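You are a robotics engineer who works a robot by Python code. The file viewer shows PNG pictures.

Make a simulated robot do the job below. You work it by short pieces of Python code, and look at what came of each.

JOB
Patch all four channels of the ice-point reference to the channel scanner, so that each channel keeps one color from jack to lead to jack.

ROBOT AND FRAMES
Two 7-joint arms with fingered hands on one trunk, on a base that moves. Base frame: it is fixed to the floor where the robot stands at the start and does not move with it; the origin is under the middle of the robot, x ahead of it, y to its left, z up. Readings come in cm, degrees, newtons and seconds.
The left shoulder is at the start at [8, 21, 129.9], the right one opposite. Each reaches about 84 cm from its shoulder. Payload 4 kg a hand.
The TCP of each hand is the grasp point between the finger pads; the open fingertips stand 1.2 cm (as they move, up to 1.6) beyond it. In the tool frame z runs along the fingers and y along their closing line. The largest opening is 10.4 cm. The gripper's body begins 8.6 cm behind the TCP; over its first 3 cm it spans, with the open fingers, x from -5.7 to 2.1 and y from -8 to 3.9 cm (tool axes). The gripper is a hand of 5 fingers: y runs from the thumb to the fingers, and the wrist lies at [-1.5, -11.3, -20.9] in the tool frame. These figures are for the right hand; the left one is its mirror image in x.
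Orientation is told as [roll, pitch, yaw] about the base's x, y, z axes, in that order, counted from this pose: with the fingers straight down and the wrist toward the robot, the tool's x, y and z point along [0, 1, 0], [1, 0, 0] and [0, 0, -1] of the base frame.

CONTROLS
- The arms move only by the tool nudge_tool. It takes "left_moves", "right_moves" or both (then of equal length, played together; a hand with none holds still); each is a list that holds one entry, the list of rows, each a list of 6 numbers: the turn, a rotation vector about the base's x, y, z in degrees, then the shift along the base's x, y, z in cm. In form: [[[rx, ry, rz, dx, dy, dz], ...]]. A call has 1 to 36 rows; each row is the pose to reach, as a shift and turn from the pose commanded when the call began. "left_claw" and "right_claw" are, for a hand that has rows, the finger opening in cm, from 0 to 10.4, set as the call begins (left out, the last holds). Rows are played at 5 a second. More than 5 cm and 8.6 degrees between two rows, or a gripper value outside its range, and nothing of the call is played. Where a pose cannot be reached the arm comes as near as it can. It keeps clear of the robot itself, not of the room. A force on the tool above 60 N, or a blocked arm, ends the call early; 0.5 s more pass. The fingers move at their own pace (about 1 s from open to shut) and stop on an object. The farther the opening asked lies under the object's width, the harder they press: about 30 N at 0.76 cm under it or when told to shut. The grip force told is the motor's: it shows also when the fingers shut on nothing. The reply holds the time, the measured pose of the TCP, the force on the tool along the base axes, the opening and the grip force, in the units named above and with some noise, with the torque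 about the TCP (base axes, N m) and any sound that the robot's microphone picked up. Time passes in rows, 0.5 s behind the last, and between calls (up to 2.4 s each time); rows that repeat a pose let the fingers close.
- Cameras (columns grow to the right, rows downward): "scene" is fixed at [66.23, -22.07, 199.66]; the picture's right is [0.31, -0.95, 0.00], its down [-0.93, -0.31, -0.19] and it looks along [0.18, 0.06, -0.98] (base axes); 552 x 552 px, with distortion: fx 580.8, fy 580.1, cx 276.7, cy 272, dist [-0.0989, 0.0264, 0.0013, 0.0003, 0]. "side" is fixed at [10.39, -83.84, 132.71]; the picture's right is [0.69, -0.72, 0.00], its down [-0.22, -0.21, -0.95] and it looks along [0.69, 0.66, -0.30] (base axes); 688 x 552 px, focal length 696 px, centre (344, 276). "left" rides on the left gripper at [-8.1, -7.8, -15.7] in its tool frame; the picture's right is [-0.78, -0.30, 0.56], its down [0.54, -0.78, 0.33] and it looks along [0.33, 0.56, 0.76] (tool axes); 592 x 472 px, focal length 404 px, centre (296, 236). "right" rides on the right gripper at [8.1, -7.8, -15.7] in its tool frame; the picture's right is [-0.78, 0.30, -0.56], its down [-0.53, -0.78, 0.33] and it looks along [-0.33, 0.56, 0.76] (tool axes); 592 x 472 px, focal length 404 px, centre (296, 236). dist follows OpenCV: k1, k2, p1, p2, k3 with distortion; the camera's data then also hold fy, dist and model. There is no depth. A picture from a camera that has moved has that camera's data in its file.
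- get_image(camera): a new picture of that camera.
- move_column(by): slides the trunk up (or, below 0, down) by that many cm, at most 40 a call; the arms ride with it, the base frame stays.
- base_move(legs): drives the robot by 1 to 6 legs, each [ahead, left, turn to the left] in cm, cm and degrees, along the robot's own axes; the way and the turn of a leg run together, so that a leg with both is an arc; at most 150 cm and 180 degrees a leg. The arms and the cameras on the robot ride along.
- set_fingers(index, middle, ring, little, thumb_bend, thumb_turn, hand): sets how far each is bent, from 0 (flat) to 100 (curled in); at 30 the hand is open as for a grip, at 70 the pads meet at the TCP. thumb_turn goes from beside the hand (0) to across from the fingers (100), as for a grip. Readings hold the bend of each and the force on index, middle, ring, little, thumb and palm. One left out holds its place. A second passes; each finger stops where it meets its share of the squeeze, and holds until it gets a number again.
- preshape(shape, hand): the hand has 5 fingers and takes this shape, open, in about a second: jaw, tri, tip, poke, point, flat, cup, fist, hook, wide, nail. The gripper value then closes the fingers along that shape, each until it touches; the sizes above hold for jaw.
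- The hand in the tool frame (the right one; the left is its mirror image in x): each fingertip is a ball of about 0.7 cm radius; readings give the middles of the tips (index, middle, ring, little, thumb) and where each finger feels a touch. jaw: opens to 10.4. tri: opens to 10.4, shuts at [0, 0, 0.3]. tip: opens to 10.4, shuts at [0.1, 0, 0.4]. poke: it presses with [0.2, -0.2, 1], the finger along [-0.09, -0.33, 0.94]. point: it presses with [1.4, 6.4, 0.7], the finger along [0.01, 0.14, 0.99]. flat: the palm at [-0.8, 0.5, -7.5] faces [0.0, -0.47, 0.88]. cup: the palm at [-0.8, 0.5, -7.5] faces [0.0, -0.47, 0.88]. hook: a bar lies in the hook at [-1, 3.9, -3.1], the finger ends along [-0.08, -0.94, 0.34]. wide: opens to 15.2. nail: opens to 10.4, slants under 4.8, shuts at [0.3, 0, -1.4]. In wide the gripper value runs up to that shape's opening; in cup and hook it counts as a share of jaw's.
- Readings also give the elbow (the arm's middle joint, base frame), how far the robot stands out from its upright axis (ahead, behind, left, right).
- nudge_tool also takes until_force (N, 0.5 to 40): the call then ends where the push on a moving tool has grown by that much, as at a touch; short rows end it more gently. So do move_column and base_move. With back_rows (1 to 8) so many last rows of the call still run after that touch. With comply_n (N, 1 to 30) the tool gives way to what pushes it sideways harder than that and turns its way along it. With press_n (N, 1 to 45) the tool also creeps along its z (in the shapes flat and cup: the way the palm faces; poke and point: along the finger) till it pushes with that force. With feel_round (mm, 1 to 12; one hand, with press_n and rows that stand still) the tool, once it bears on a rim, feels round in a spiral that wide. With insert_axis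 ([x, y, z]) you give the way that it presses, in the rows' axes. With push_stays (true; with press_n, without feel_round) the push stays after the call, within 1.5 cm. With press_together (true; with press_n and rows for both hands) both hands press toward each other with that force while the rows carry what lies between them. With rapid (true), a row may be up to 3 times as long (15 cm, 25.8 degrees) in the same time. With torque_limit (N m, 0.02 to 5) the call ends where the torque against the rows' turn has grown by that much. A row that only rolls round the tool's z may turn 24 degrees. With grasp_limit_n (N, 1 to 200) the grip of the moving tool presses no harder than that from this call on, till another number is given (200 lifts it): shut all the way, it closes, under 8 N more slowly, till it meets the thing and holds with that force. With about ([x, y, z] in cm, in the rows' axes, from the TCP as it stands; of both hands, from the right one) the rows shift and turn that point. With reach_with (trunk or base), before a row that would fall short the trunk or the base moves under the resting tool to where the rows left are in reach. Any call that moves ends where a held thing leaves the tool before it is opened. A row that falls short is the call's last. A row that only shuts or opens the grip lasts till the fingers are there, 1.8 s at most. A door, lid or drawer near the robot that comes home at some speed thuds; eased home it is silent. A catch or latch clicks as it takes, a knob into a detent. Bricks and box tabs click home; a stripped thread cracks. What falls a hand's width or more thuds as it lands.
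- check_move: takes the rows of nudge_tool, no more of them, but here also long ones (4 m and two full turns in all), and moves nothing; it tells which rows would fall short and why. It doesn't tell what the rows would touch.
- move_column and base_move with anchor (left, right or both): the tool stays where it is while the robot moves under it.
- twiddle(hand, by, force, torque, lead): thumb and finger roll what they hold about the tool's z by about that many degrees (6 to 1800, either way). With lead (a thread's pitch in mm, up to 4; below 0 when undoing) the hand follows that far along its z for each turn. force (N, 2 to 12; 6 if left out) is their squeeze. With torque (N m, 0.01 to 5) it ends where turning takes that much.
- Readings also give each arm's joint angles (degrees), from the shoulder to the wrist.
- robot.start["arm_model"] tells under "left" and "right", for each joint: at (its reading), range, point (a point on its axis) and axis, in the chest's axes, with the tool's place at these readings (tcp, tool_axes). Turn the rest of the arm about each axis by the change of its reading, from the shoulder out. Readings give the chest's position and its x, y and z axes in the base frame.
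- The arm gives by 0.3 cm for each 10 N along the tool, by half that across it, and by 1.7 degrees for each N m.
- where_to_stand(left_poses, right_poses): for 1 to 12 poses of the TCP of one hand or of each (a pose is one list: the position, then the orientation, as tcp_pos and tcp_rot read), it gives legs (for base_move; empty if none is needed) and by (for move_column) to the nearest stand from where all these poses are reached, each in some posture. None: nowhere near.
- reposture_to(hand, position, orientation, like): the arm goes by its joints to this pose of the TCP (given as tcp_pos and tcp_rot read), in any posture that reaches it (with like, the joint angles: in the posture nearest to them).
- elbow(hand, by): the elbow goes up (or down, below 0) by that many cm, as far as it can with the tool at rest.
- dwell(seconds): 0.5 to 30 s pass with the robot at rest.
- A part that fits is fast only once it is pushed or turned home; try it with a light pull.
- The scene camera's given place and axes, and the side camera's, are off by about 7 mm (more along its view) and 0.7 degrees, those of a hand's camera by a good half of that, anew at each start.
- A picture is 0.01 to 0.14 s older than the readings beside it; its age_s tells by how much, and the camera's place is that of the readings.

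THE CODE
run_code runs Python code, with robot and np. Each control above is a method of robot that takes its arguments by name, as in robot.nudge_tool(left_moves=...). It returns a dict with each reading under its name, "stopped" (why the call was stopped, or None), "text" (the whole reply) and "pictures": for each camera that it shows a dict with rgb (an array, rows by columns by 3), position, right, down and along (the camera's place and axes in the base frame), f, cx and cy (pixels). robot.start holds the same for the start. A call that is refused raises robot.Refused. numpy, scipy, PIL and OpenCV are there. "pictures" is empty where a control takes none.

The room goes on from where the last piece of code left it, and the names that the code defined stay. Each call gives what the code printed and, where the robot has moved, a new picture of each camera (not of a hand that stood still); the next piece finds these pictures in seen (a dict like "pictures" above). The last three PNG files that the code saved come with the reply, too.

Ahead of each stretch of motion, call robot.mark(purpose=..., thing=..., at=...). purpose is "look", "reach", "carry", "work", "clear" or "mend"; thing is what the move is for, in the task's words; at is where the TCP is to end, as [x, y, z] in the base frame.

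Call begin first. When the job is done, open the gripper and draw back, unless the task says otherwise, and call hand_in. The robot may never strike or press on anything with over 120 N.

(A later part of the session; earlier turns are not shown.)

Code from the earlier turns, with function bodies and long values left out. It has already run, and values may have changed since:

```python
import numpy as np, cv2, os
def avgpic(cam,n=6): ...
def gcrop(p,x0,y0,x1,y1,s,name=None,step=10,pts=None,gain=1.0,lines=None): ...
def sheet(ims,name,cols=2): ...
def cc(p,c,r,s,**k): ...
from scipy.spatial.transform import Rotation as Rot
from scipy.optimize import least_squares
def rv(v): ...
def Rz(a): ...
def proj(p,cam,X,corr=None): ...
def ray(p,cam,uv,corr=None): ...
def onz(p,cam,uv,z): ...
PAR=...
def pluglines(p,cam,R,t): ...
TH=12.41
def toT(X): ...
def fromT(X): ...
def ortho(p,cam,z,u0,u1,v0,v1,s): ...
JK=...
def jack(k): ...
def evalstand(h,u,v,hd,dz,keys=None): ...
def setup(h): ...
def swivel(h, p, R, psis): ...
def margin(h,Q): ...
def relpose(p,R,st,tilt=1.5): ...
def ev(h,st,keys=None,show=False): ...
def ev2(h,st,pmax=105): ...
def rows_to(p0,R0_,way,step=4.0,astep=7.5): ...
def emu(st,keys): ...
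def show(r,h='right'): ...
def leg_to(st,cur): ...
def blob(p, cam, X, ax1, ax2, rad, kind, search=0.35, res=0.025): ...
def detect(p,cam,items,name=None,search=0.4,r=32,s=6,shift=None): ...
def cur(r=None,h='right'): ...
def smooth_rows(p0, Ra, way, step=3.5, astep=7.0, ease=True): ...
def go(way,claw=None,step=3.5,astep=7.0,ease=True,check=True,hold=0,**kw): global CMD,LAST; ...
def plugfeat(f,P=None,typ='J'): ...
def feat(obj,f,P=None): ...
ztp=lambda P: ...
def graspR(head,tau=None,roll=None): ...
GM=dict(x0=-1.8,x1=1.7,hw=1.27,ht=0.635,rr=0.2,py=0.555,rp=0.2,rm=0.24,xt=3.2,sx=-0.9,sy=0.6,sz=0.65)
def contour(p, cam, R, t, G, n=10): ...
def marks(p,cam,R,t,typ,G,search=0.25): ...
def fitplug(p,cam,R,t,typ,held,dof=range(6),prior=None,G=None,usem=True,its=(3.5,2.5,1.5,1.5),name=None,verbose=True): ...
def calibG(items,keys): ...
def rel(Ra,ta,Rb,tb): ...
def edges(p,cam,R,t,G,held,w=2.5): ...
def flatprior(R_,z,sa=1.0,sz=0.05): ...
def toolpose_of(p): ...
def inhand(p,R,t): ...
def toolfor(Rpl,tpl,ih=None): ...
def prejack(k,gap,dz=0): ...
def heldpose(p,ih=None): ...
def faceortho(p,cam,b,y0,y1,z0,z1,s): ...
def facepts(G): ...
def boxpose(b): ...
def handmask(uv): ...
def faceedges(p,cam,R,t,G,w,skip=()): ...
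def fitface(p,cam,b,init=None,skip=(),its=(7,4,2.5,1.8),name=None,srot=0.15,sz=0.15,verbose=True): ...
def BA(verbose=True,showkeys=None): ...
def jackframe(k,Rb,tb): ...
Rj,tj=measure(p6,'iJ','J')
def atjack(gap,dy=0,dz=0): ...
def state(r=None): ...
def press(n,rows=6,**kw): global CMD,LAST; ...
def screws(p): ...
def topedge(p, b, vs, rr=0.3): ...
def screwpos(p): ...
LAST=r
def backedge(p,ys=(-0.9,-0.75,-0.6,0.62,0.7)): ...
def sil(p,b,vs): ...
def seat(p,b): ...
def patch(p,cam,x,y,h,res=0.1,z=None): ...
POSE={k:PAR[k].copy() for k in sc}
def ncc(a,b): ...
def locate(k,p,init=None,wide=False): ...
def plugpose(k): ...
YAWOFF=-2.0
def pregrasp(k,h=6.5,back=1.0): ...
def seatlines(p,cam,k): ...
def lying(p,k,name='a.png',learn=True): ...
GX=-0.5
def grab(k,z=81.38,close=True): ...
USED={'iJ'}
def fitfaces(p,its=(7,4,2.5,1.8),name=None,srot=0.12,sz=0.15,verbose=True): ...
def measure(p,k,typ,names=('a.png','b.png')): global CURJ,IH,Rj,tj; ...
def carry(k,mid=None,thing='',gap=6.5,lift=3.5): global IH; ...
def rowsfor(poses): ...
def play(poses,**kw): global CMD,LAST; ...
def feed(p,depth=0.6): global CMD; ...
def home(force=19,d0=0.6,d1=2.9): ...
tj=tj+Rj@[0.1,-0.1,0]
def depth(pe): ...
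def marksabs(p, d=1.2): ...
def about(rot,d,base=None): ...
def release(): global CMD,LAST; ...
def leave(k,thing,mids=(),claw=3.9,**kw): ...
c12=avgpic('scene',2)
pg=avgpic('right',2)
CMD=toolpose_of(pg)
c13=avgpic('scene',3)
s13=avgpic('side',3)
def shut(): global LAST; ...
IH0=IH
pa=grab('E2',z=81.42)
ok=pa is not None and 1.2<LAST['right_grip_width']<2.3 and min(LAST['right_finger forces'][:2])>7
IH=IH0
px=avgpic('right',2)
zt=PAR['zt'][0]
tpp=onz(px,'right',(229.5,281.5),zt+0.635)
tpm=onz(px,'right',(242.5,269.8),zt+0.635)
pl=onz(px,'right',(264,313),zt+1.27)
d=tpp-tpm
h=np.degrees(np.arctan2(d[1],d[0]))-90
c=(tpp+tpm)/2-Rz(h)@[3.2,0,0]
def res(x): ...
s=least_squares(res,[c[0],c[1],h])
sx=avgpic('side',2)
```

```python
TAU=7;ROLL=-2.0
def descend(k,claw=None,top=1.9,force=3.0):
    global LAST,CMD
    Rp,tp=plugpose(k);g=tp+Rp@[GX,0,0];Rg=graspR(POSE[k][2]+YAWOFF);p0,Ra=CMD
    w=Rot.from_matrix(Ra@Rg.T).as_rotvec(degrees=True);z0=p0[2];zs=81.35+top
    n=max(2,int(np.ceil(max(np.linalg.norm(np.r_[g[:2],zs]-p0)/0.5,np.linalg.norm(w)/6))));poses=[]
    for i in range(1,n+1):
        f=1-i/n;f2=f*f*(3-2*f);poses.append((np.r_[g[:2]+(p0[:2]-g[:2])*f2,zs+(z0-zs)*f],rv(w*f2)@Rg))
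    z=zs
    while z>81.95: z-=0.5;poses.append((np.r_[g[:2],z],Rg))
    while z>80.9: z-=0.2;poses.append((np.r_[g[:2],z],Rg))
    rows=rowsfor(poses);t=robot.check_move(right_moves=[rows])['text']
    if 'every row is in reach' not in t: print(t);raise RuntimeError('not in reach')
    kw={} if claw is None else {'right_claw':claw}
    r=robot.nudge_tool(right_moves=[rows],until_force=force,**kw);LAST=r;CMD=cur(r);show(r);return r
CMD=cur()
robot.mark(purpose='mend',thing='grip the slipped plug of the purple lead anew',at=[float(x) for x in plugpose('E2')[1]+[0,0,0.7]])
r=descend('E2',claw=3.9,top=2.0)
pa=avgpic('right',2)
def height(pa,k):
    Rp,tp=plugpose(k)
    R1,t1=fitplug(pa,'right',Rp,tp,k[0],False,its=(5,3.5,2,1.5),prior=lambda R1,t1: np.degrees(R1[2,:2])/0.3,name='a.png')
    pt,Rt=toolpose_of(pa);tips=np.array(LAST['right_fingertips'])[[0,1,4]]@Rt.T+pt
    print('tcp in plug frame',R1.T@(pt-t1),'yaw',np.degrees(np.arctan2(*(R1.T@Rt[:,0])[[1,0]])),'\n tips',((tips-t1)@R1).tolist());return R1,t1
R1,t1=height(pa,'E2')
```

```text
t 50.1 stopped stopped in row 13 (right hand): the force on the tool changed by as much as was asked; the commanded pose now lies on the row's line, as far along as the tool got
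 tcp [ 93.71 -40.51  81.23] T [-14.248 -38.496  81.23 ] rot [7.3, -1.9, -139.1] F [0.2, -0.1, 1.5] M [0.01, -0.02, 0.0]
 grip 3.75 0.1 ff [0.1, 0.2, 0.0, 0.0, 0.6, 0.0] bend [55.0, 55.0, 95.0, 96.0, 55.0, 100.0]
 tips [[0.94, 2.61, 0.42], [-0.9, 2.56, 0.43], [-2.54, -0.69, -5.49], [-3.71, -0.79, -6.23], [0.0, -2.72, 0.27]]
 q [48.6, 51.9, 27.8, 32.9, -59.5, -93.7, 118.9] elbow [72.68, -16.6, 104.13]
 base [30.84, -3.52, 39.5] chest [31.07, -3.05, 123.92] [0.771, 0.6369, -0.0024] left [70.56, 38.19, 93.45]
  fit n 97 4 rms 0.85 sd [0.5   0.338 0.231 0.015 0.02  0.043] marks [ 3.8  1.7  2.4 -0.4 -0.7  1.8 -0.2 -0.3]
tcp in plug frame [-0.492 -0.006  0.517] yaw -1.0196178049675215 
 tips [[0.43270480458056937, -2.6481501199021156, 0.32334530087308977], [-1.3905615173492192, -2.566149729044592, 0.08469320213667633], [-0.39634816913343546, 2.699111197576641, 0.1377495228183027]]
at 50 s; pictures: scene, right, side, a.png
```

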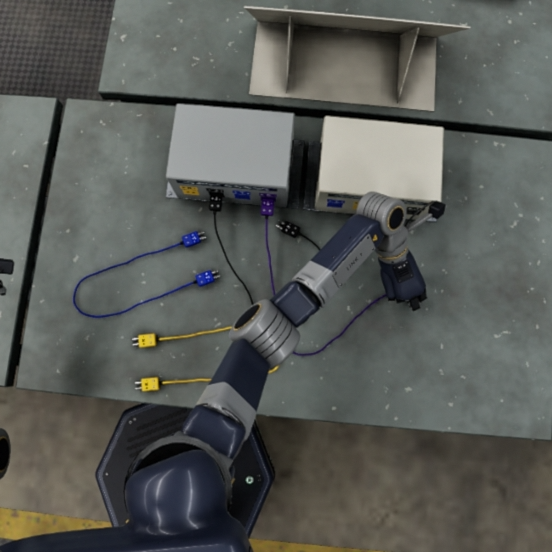

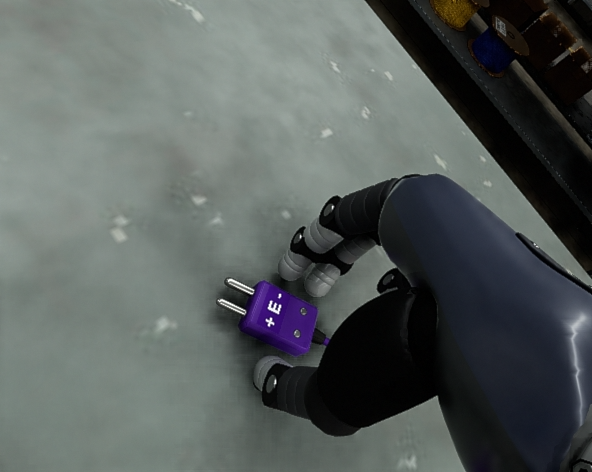

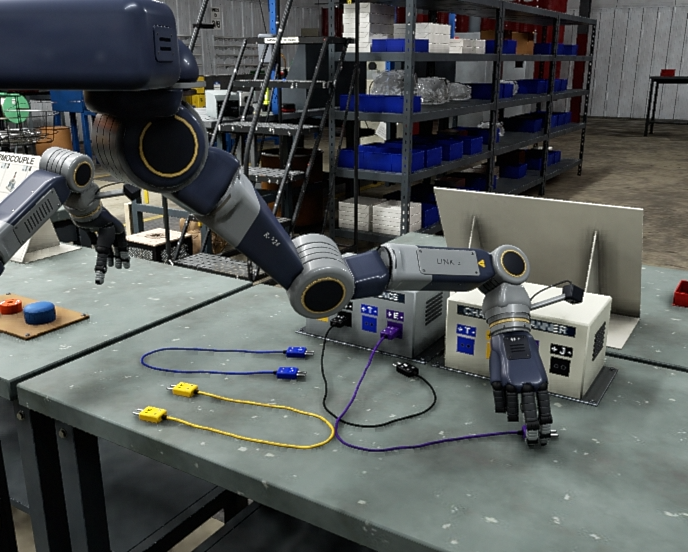

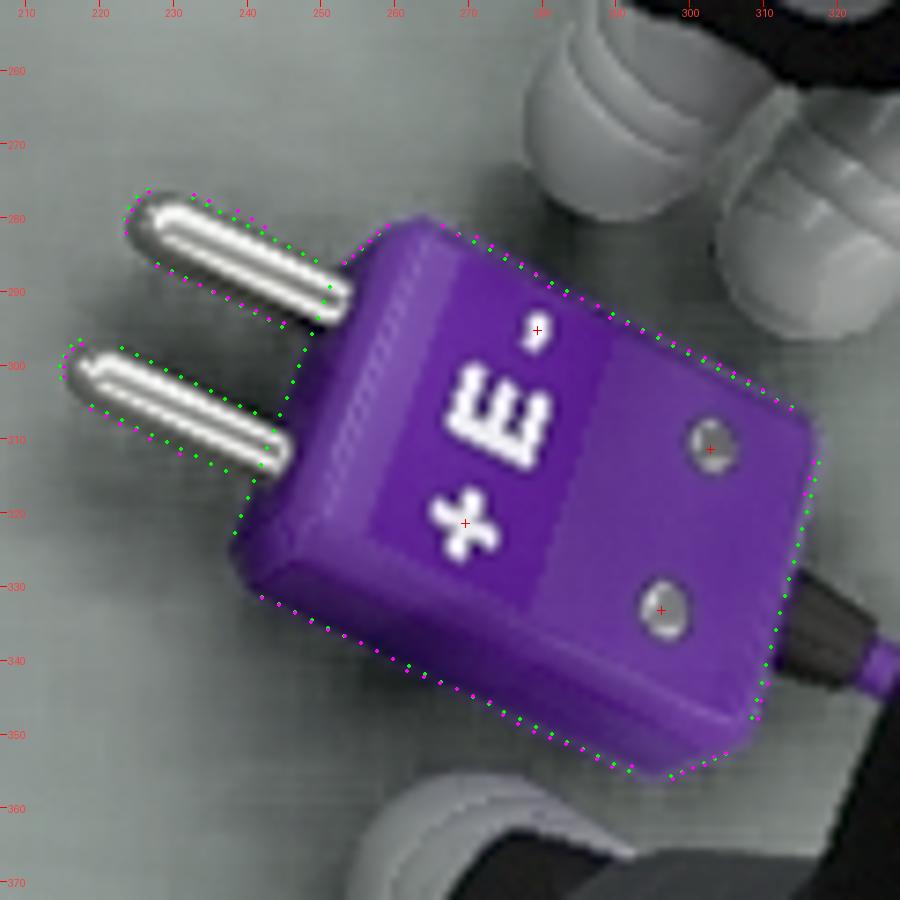

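```python
def shut():
    global LAST,CMD
    r=robot.nudge_tool(right_moves=[[[0,0,0,0,0,0.0],[0,0,0,0,0,-0.01],[0,0,0,0,0,-0.02]]],right_claw=0);LAST=r;show(r)
    return 1.2<r['right_grip_width']<2.3 and min(r['right_finger forces'][:2])>7
def afterclose(k):
    global IH
    IH=(IH0[0],IH0[1]+[0,0,-0.08])
    pb=avgpic('right',2);Rp,tp=plugpose(k);Rh,th=heldpose(pb)
    R1,t1=fitplug(pb,'right',Rh,th,k[0],True,its=(5,4,3,2,1.5),prior=flatprior(np.eye(3),th[2],1.5,0.2),name='c.png');IH=inhand(pb,R1,t1);print(rel(Rp,tp,R1,t1),'IH',IH[1])
if shut():
    afterclose('E2')
    r=carry('sE',None,'plug of the purple lead to the purple jack of the channel scanner',lift=3.0)
    if not r['stopped']:
        pm=avgpic('right',3);measure(pm,'sE','E')
```

```text
t 52.0 stopped None
 tcp [ 93.68 -40.55  81.19] T [-14.286 -38.528  81.19 ] rot [7.2, -2.0, -139.0] F [-0.7, 0.1, -1.2] M [0.04, 0.01, 0.01]
 grip 1.54 30.1 ff [14.3, 15.5, 0.0, 0.0, 29.8, 0.1] bend [63.0, 63.0, 100.0, 100.0, 62.0, 100.0]
 tips [[1.16, 1.45, 0.41], [-0.74, 1.76, 0.44], [-2.39, -0.75, -6.18], [-3.57, -0.69, -6.79], [-0.03, -1.8, 0.34]]
 q [48.7, 51.8, 27.8, 32.9, -59.5, -93.7, 118.9] elbow [72.72, -16.65, 103.92]
 base [30.84, -3.52, 39.5] chest [31.09, -3.05, 123.93] [0.771, 0.6369, -0.0025] left [70.56, 38.2, 93.46]
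  fit n 41 4 rms 0.79 sd [0.978 0.527 0.432 0.022 0.027 0.05 ] marks [ 0.7 -0.4  0.6  3.  -0.3  1.3 -2.6 -0.2]
[ 0.146 -1.347  3.543  0.071  0.172 -0.136] IH [ 0.42  -0.102  0.679]
rows 11 err [-0.213  0.074  0.108] [-0.378  0.003 -0.139]
t 54.7 stopped None
 tcp [ 96.14 -33.88  86.27] T [-10.45  -32.543  86.27 ] rot [5.9, -2.7, -83.6] F [0.4, -0.7, -0.3] M [0.01, -0.01, 0.02]
 grip 1.54 30.5 ff [16.5, 13.0, 0.0, 0.0, 29.4, 0.0] bend [63.0, 63.0, 100.0, 100.0, 62.0, 100.0]
 tips [[1.16, 1.45, 0.41], [-0.67, 1.59, 0.22], [-2.51, -0.4, -6.59], [-3.68, -0.59, -7.02], [0.22, -1.76, 0.27]]
 q [37.4, 30.7, 20.5, 75.7, -43.9, -81.9, 65.2] elbow [64.05, -13.06, 97.29]
 base [30.84, -3.52, 39.5] chest [31.06, -3.03, 123.93] [0.7709, 0.6369, -0.0024] left [70.56, 38.19, 93.46]
  fit n 53 4 rms 0.47 sd [0.639 0.557 0.256 0.018 0.025 0.049] marks [-0.   0.6 -0.8 -0.1  0.6  0.4 -0.3 -2.5]
 plug change in hand [-0.102  2.288 -3.326  0.137 -0.018  0.067]
  face n [('scn', 123)] rms 0.43 x [ 0.031 -0.037  0.047  0.096 -0.096  0.036] sd [0.098 0.049 0.038 0.019 0.031 0.039]
 plug in jack frame: rot [-0.324  2.443 -3.544] tip mid [-6.623 -0.121  0.055]  jack vs model [ 0.115 -0.087  0.035]
 picture pose - reading [ 0.058 -0.112 -0.055] [ 0.158  0.07  -0.028]  reading - cmd [-0.192  0.118  0.108]
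at 55 s; pictures: scene, right, side, c.png, a.png, b.png
```

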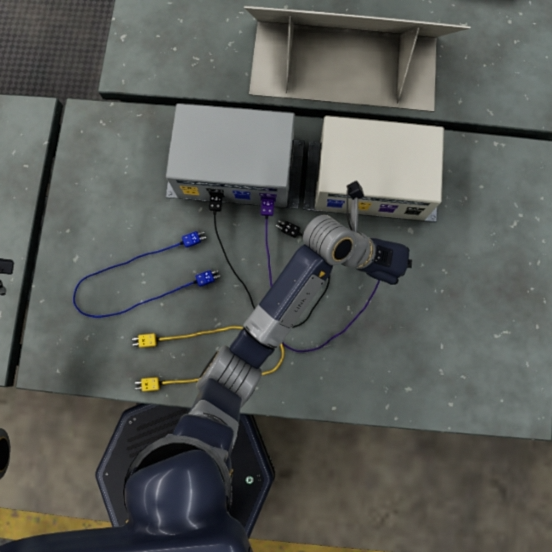

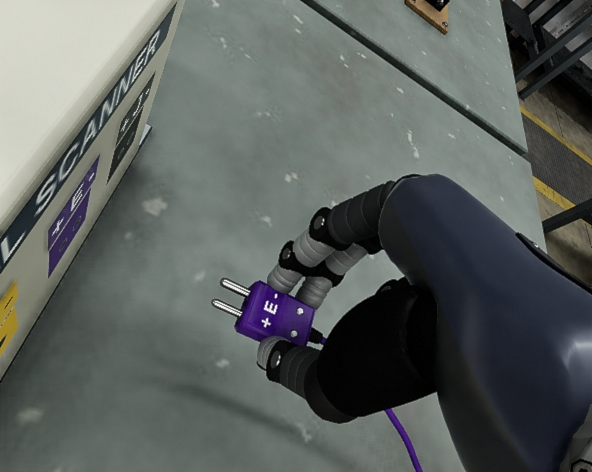

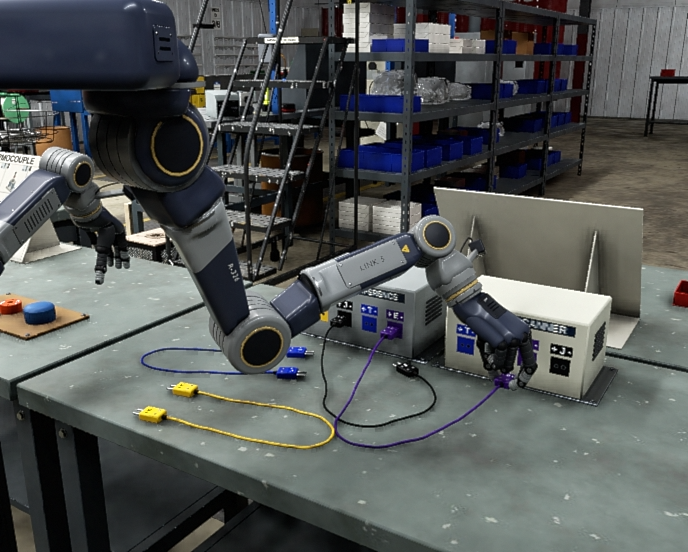

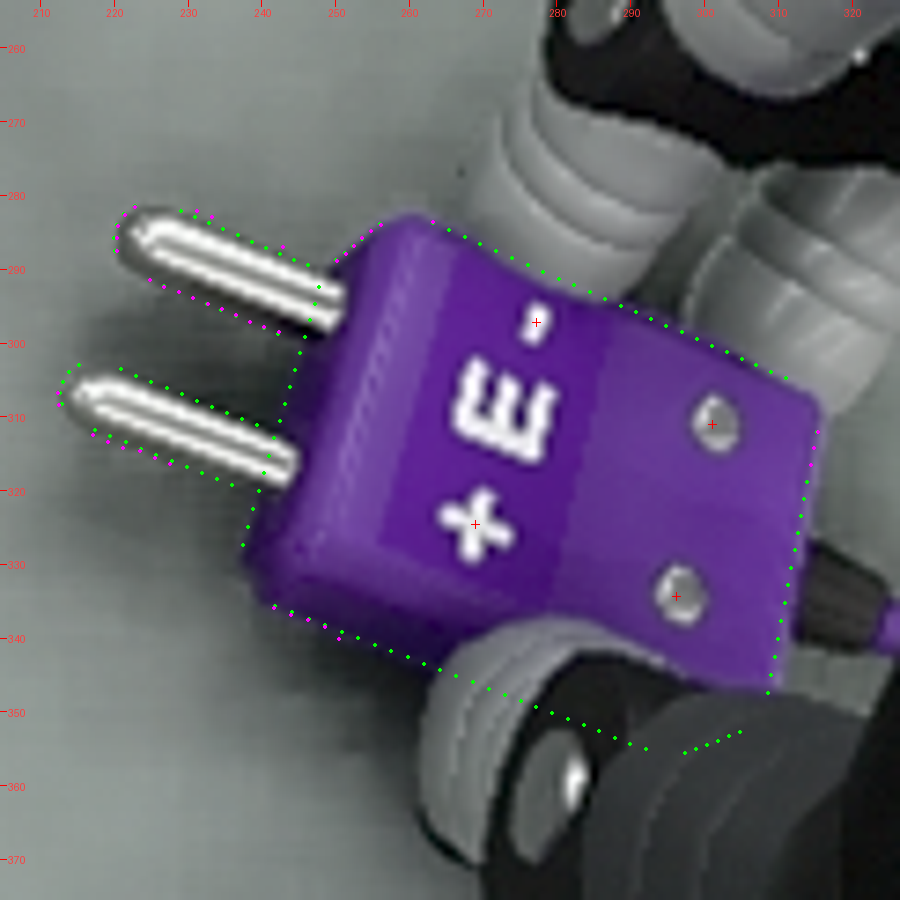

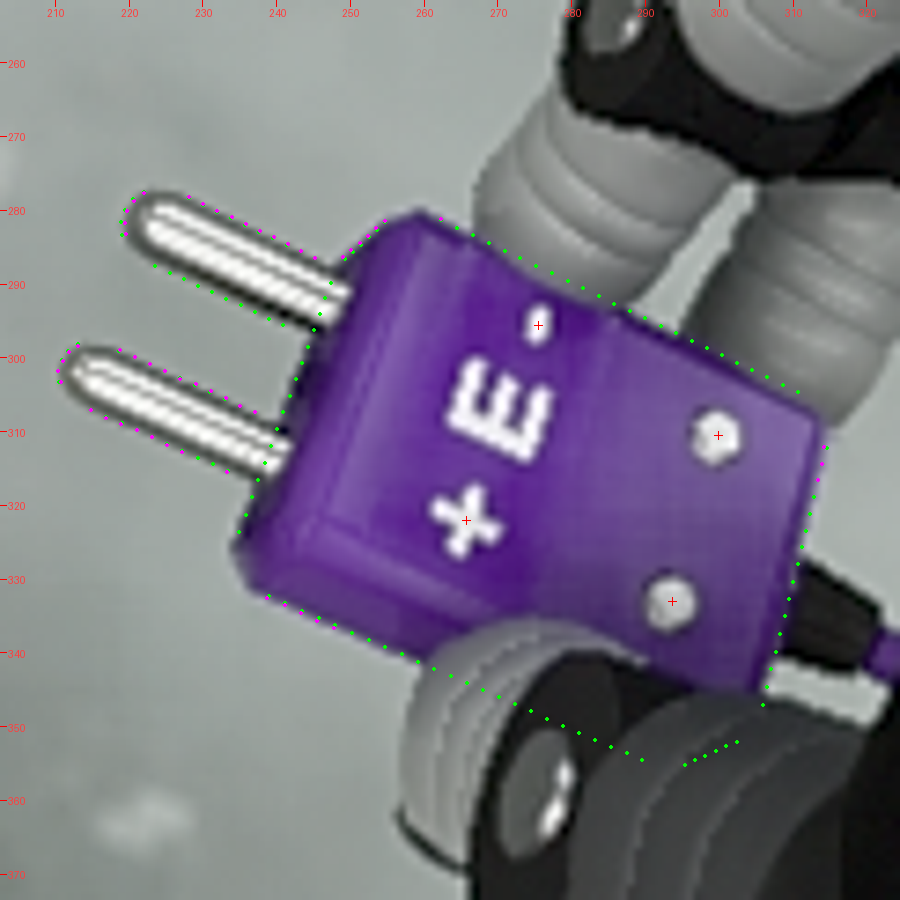

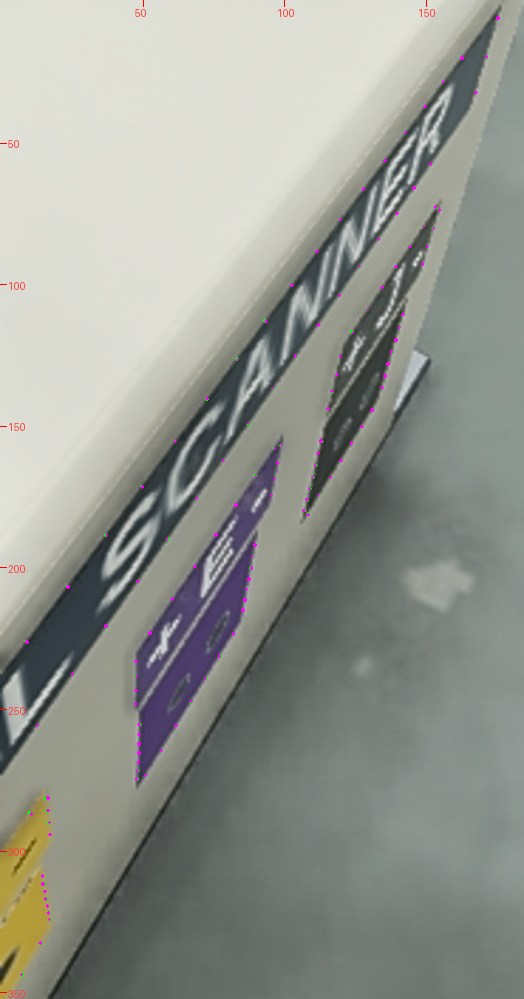

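```python
def home(force=21,d0=0.6,d1=2.9,yaw=-3.0,roll=-1.0):
    f0=-(Rj.T@np.array(LAST['right_ft_force']))[0];base=CMD
    ds=[d0+0.35,d0+0.7,d0+1.0,d0+1.3];ds+=list(np.arange(ds[-1]+0.2,d1+0.01,0.2));poses=[]
    for d in ds:
        f=np.clip((d-d0)/1.1,0,1);poses.append(about([roll*f,0,yaw*f],[d-d0,0,0],base))
    return play(poses,until_force=max(5,force-max(f0,0)))
def snapped(r): return 'snap' in r['text']
def plugin(pm,thing):
    robot.mark(purpose='work',thing=thing,at=[float(x) for x in atjack(-1.5)[0]])
    r=feed(pm)
    if not r['stopped'] and abs((Rj.T@np.array(r['right_ft_force']))[0])<5:
        r=home()
    pe=avgpic('right',2);print(marksabs(pe,1.2))
    gcrop(pe,240,240,370,380,6,'a.png',gain=1.7,lines=pluglines(pe,'right',Rj,tj+Rj@[-1.7,0,0]))
    return r,pe
r,pe=plugin(pm,'push the purple plug into the purple jack of the channel scanner')
```

```text
t 58.6 stopped None
 tcp [103.11 -32.56  85.98] T [ -3.36  -32.752  85.98 ] rot [8.2, -1.9, -80.3] F [-3.4, -0.4, 0.7] M [0.02, 0.01, 0.02]
 grip 1.54 30.0 ff [16.0, 13.7, 0.0, 0.1, 30.2, 0.1] bend [63.0, 63.0, 100.0, 100.0, 62.0, 100.0]
 tips [[1.16, 1.45, 0.41], [-0.8, 1.62, 0.35], [-2.51, -0.4, -6.59], [-3.68, -0.59, -7.02], [0.13, -1.82, 0.24]]
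 q [38.7, 40.6, 19.2, 59.7, -44.8, -75.2, 69.1] elbow [68.13, -13.06, 100.01]
 base [30.84, -3.52, 39.4] chest [31.06, -2.87, 123.96] [0.7711, 0.6367, -0.0021] left [70.58, 38.16, 93.37]
 => tip in jack frame [ 0.44   0.023 -0.026] rot [ 0.136  0.058 -0.124] F [-3.406  0.337  0.702] M [0.022 0.005 0.02 ]
["right joints allow a turn about the tool's z of: [50.0, -160.0]"]
t 60.9 stopped None
 tcp [104.75 -32.09  86.17] T [ -1.657 -32.645  86.17 ] rot [7.6, -2.7, -83.1] F [-17.4, -1.4, 4.0] M [0.03, 0.04, 0.12]
 grip 1.61 29.5 ff [14.9, 14.8, 0.0, 0.0, 31.1, 0.0] bend [64.0, 63.0, 100.0, 100.0, 62.0, 100.0]
 tips [[0.46, 1.5, 0.42], [-0.97, 1.66, 0.35], [-2.51, -0.4, -6.59], [-3.68, -0.59, -7.02], [-0.36, -1.72, 0.17]]
 q [38.7, 45.2, 18.2, 51.5, -48.4, -75.5, 75.3] elbow [70.11, -13.6, 101.55]
 base [30.84, -3.52, 39.5] chest [30.78, -2.9, 123.96] [0.771, 0.6368, -0.0005] left [70.41, 38.18, 93.4]
 => tip in jack frame [ 2.134 -0.066  0.119] rot [-0.621  0.707 -2.949] F [-17.294   2.357   4.012] M [0.038 0.033 0.12 ]
["right joints allow a turn about the tool's z of: [40.0, -150.0]", 'heard: snap']
[('p', array([-1.961,  0.811,  0.631]))]
at 61 s; pictures: scene, right, side, a.png
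```

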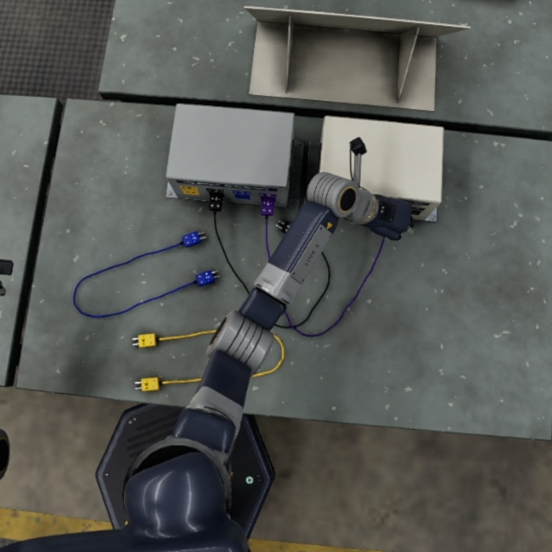

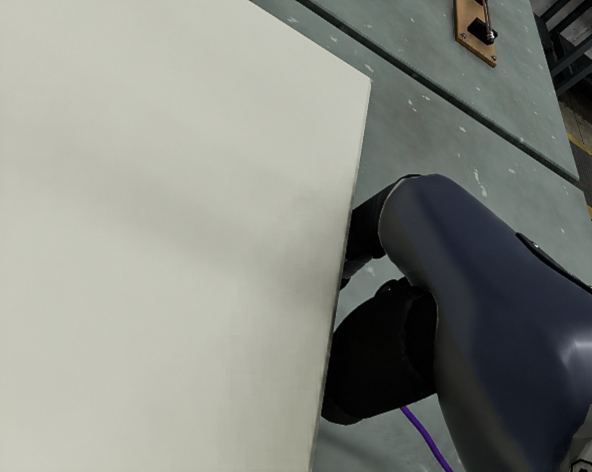

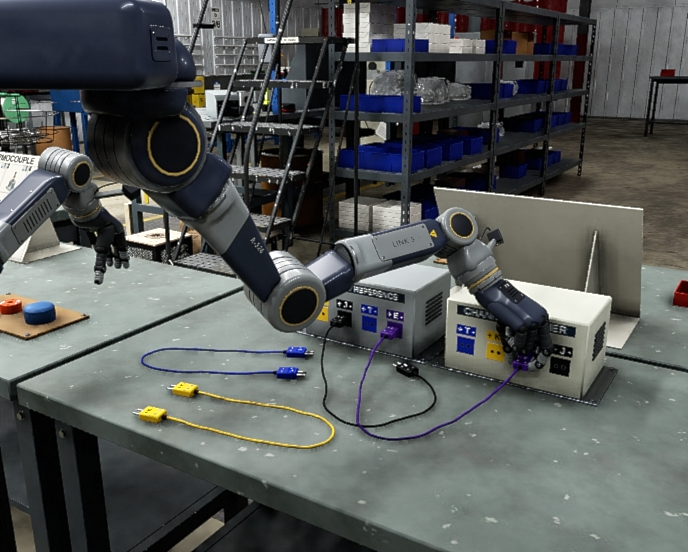

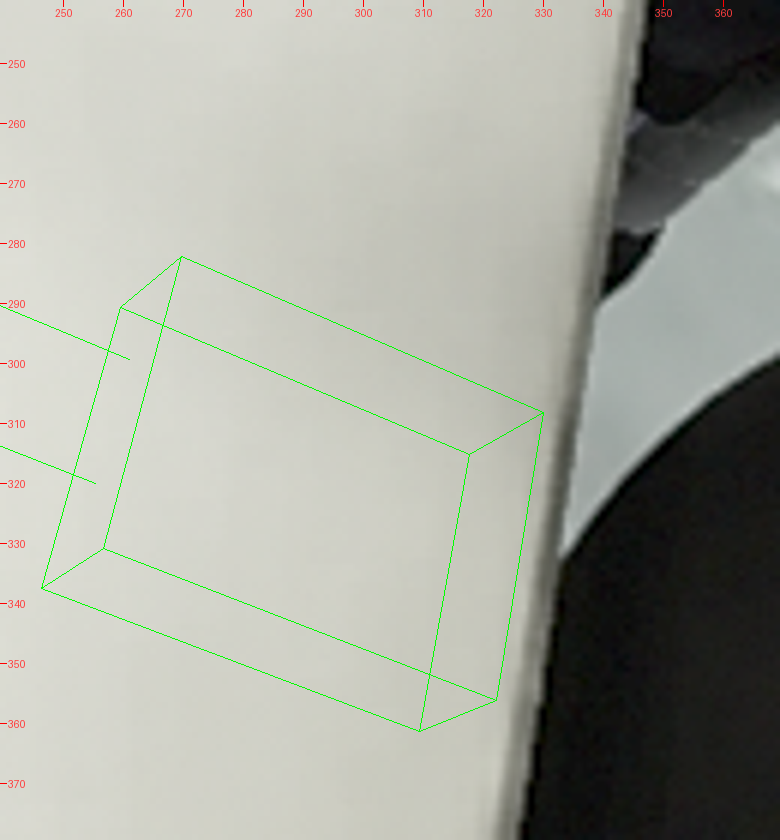

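```python
USED.add('sE')
locate('J1',c13,wide=True)
def intool(p,uv,x):
    t,d=ray(p,'right',uv);pt,Rt=toolpose_of(p);t=Rt.T@(t-pt);d=Rt.T@d;return t+d*(x-t[0])/d[0]
for nm,uv,xs in(('PIP',(330,208),(1.5,1.8,2.1)),('DIP',(297,241),(1.4,1.6,1.8)),('MCP',(395,205),(1.5,2,2.4)),('thumbIP',(273,381),(0.6,0.8,1.0))):
    print(nm,[intool(pa,uv,x).round(2).tolist() for x in xs])
# check against the side camera at the first grasp
gcrop(pa,240,160,460,450,4,'a.png',gain=1.6,step=20)
pt,Rt=toolpose_of(pa)
sx=avgpic('side',1);cx_=avgpic('scene',1)
ortho(c13,'scene',80.6,-35,6,-45,20,18).save('b.png')
```

```text
J1 [ 97.491 -13.766  80.892] T [ -4.808 -13.189] 68.5 ncc 0.876
PIP [[1.5, 4.62, -2.88], [1.8, 4.09, -3.46], [2.1, 3.56, -4.04]]
DIP [[1.4, 3.68, -0.41], [1.6, 3.36, -0.86], [1.8, 3.04, -1.31]]
MCP [[1.5, 2.33, -7.57], [2.0, 1.61, -8.2], [2.4, 1.04, -8.7]]
thumbIP [[0.6, -3.39, -1.36], [0.8, -3.5, -1.74], [1.0, -3.6, -2.13]]
at 61 s; pictures: a.png, b.png
```

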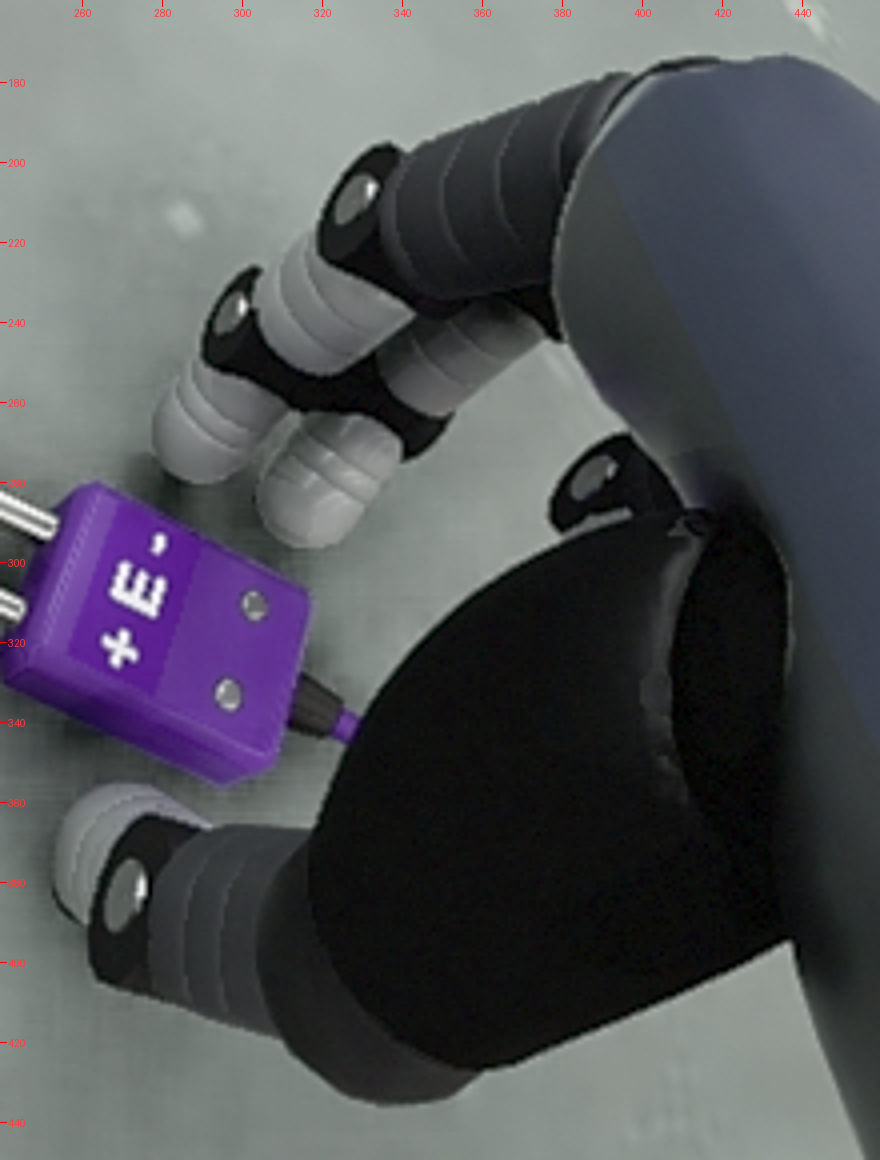

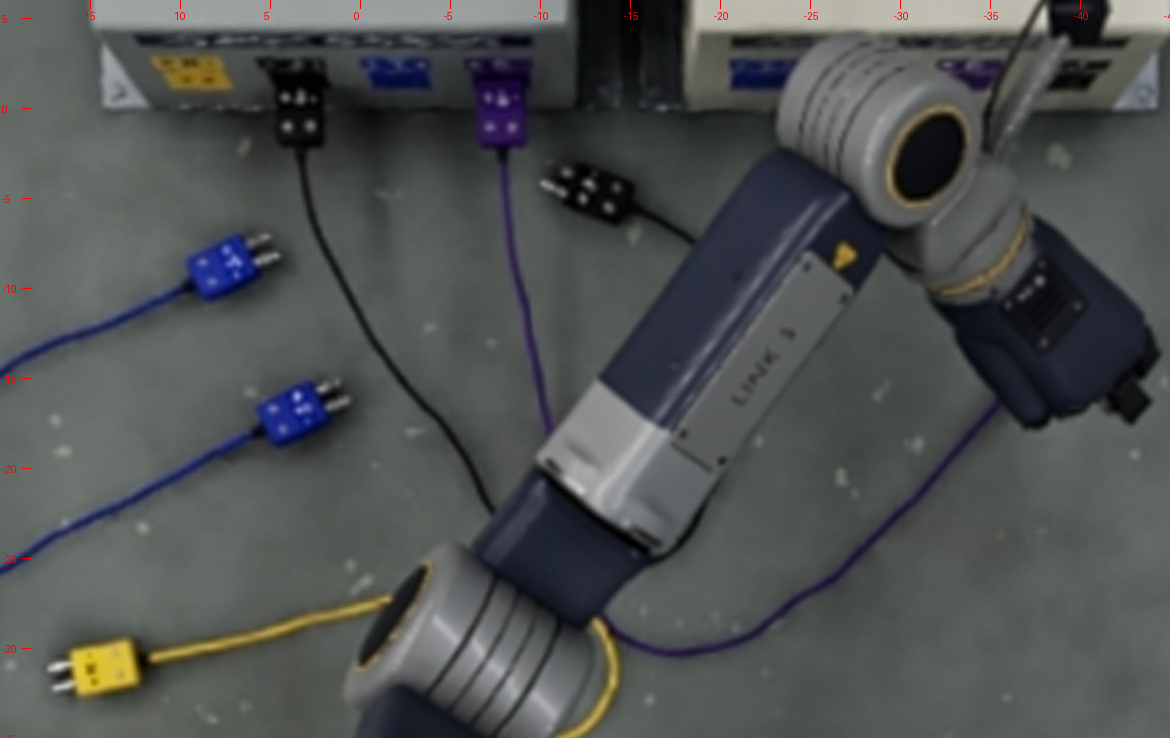

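```python
r=leave('J1','other plug of the black lead',[(0.12,-6.5,-30,90.5),(0.7,-9,-19,89.5)],h=4.2)
pg=avgpic('right',2);R1,t1=lying(pg,'J1')
pt,Rt=toolpose_of(pg);print('pic-reading',pt-cur()[0]);CMD=(pt,Rt)
c14=avgpic('scene',3);s14=avgpic('side',3)
sheet([cc(c14,proj(c14,'scene',jack('sE'))[0]+[0,5],20,16,gain=1.8,lines=seatlines(c14,'scene','sE')),cc(s14,proj(s14,'side',jack('sE'))[0]+[-5,3],20,16,gain=1.8,lines=seatlines(s14,'side','sE'))],'b.png',2)
```

```text
unloaded F [-1.702  0.169  1.401] T [ -1.913 -32.599  86.07 ]
rows 13 err [-0.004 -0.033 -0.024] [ 0.157 -0.235 -0.184]
t 64.4 stopped None
 tcp [ 97.25 -15.28  85.5 ] T [ -5.369 -14.616  85.5  ] rot [7.2, -2.2, -11.3] F [0.1, -0.5, 0.5] M [-0.01, -0.01, 0.04]
 grip 3.95 0.0 ff [0.0, 0.1, 0.1, 0.0, 0.0, 0.0] bend [55.0, 55.0, 95.0, 96.0, 55.0, 100.0]
 tips [[0.81, 2.51, 0.39], [-0.89, 2.61, 0.35], [-2.56, -0.77, -5.54], [-3.54, -0.8, -6.2], [0.04, -2.84, 0.25]]
 q [32.8, 16.1, 14.2, 92.4, 0.0, -68.2, 5.2] elbow [56.78, -12.86, 94.77]
 base [30.84, -3.52, 39.5] chest [31.16, -2.98, 123.97] [0.771, 0.6369, -0.0024] left [70.45, 38.1, 93.36]
  fit n 71 2 rms 0.38 sd [0.243 0.006 0.004] marks [ 0.5  1.5 -0.6 -0.4]
J1 change [ 0.     0.     0.207  0.028 -0.144  0.   ]
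{'p': (0.6006779182003827, 0.6482215395383443), 'm': (0.5332277856767164, -0.7670798315666574)}
pic-reading [-0.008  0.044 -0.067]
at 64 s; pictures: scene, right, side, a.png, b.png
```

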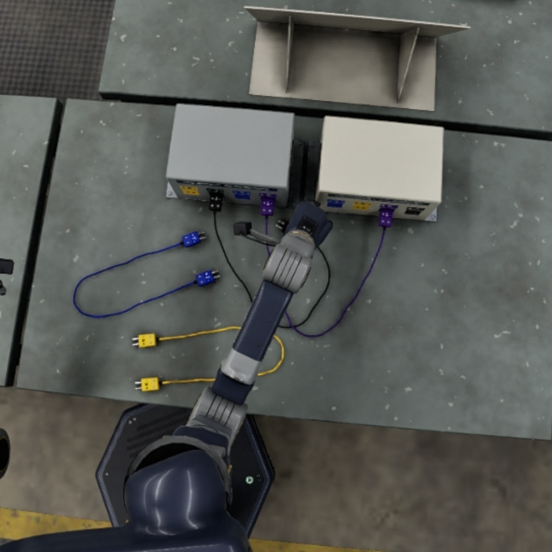

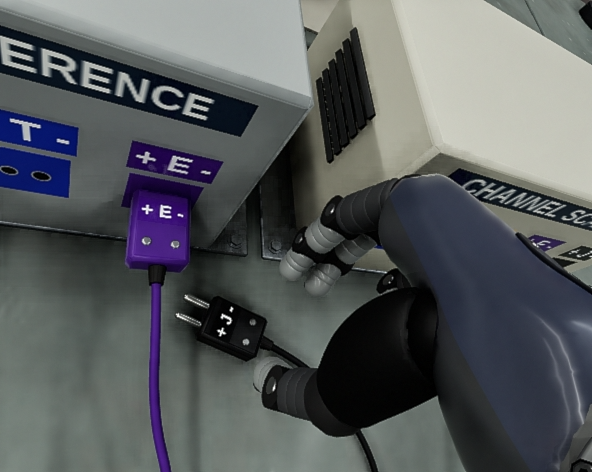

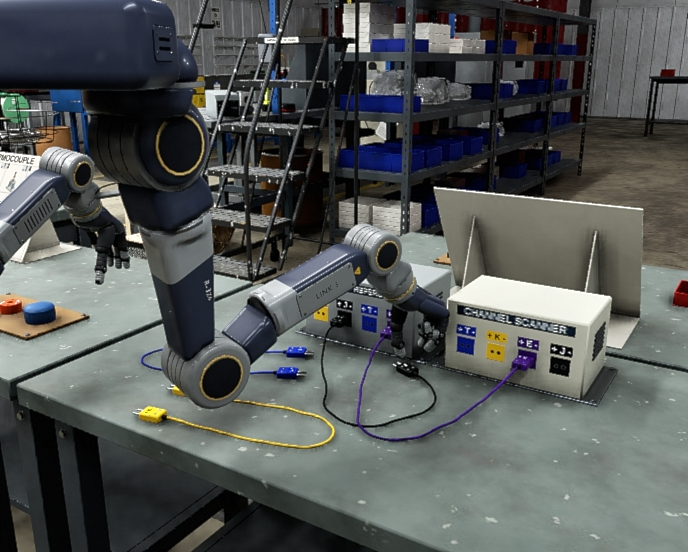

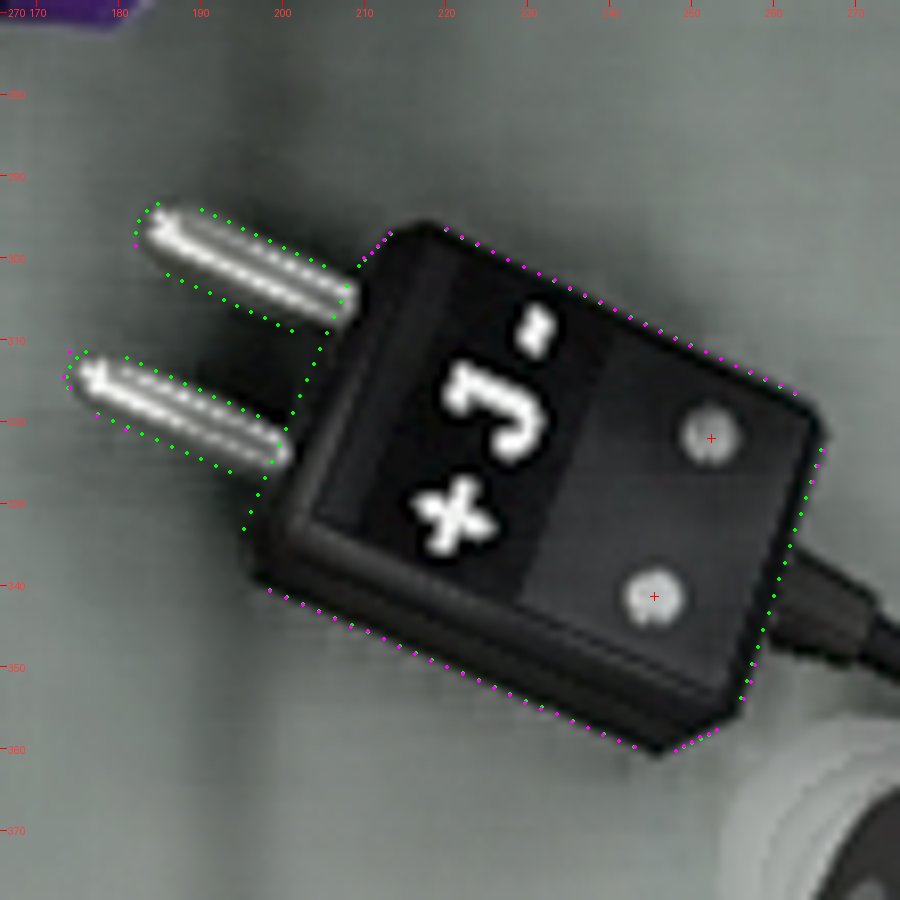

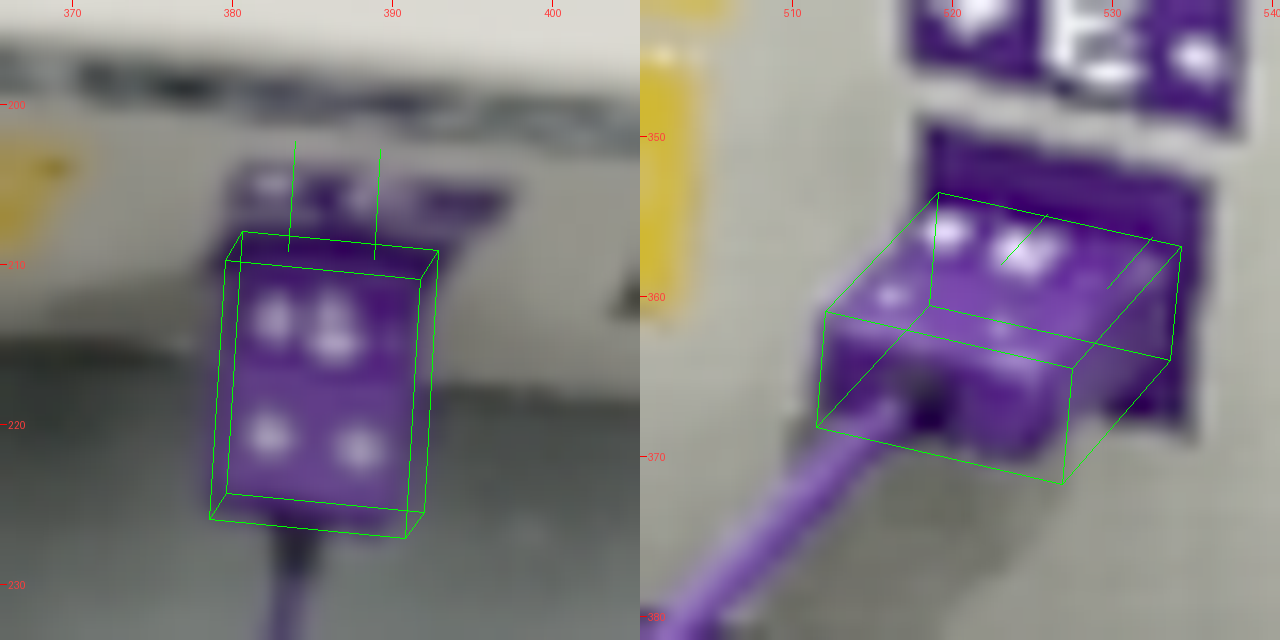

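```python
def seatcheck(p,k,typ,name=None):
    Rj_,tj_=jackframe(k,*fitfaces(p)[JK[k][0]]);t0=tj_+Rj_@[-1.7,0,0]
    ms=[Rj_.T@(onz(p,'right',m[2],tj_[2]+0.63)-tj_) for m in marks(p,'right',Rj_,t0,typ,GM,0.5)[:2]]
    print(k,'screws in jack frame (flush: -2.58)',ms)
    if name: cc(p,proj(p,'right',t0)[0],70,6,gain=1.6,name=name,lines=pluglines(p,'right',Rj_,t0))
seatcheck(pg,'iE','E','b.png')
def pick(k):
    r=descend(k)
    pa=avgpic('right',2);R1,t1=height(pa,k);pt,Rt=toolpose_of(pa);q=R1.T@(pt-t1)
    if not r['stopped'] or q[2]>0.78 or abs(q[1])>0.35 or abs(q[0]-GX)>0.25: print('check first');return False
    if shut(): afterclose(k);return True
    return False
ok=pick('J1');print(ok)
```

```text
face n [('ice', 77), ('scn', 50)] rms 0.4 x [-0.126 -0.104  0.193  0.091  0.005 -0.001] sd [0.04  0.07  0.03  0.026 0.014 0.013]
iE screws in jack frame (flush: -2.58) [array([-2.68 ,  0.599,  0.635]), array([-2.657, -0.602,  0.632])]
t 67.5 stopped stopped in row 13 (right hand): the force on the tool changed by as much as was asked; the commanded pose now lies on the row's line, as far along as the tool got
 tcp [ 97.59 -14.2   81.32] T [ -4.805 -13.634  81.32 ] rot [7.0, -1.8, -11.3] F [0.6, 0.9, 0.5] M [-0.04, 0.03, -0.04]
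 grip 3.95 0.0 ff [0.0, 0.1, 0.0, 0.1, 0.2, 0.1] bend [55.0, 55.0, 95.0, 96.0, 55.0, 100.0]
 tips [[0.81, 2.51, 0.39], [-0.89, 2.61, 0.35], [-2.56, -0.77, -5.54], [-3.54, -0.8, -6.2], [-0.08, -2.73, 0.3]]
 q [31.5, 14.4, 13.7, 86.1, -1.0, -60.8, 7.3] elbow [55.66, -12.61, 94.48]
 base [30.84, -3.52, 39.5] chest [31.15, -2.98, 123.96] [0.7709, 0.6369, -0.0024] left [70.45, 38.1, 93.35]
  fit n 68 4 rms 0.52 sd [0.264 0.304 0.251 0.016 0.017 0.039] marks [-0.4 -0.2 -1.   0.7  0.2 -1.1  0.6 -0.2]
tcp in plug frame [-0.486 -0.074  0.612] yaw -2.7012452458719642 
 tips [[0.23586274620829487, -2.631951019849323, 0.394037784943732], [-1.4601123507324552, -2.6508114482221243, 0.23676045444220006], [-0.3926474731713614, 2.6442336648553364, 0.22401655880676552]]
t 69.2 stopped None
 tcp [ 97.59 -14.2   81.29] T [ -4.805 -13.634  81.29 ] rot [7.0, -1.8, -11.3] F [-0.2, -0.1, -0.1] M [-0.01, 0.03, -0.01]
 grip 1.77 30.4 ff [14.6, 14.4, 0.1, 0.1, 29.1, 0.1] bend [63.0, 63.0, 99.0, 100.0, 61.0, 100.0]
 tips [[0.68, 1.61, 0.34], [-0.83, 1.69, 0.43], [-2.47, -0.67, -6.15], [-3.66, -0.89, -6.67], [0.14, -1.79, 0.31]]
 q [31.5, 14.4, 13.7, 86.1, -1.0, -60.7, 7.3] elbow [56.02, -13.04, 94.52]
 base [30.84, -3.52, 39.5] chest [31.16, -2.98, 123.97] [0.7709, 0.6369, -0.0024] left [70.46, 38.1, 93.36]
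  fit n 12 4 rms 0.81 sd [0.716 0.722 0.346 0.025 0.037 0.07 ] marks [-0.1  0.8 -2.1 -1.   0.3 -0.3  0.1  0.3]
[ 0.489  0.843 -1.806 -0.098 -0.04  -0.091] IH [0.388 0.021 0.713]
True
at 69 s; pictures: scene, right, side, b.png, a.png, c.png
```

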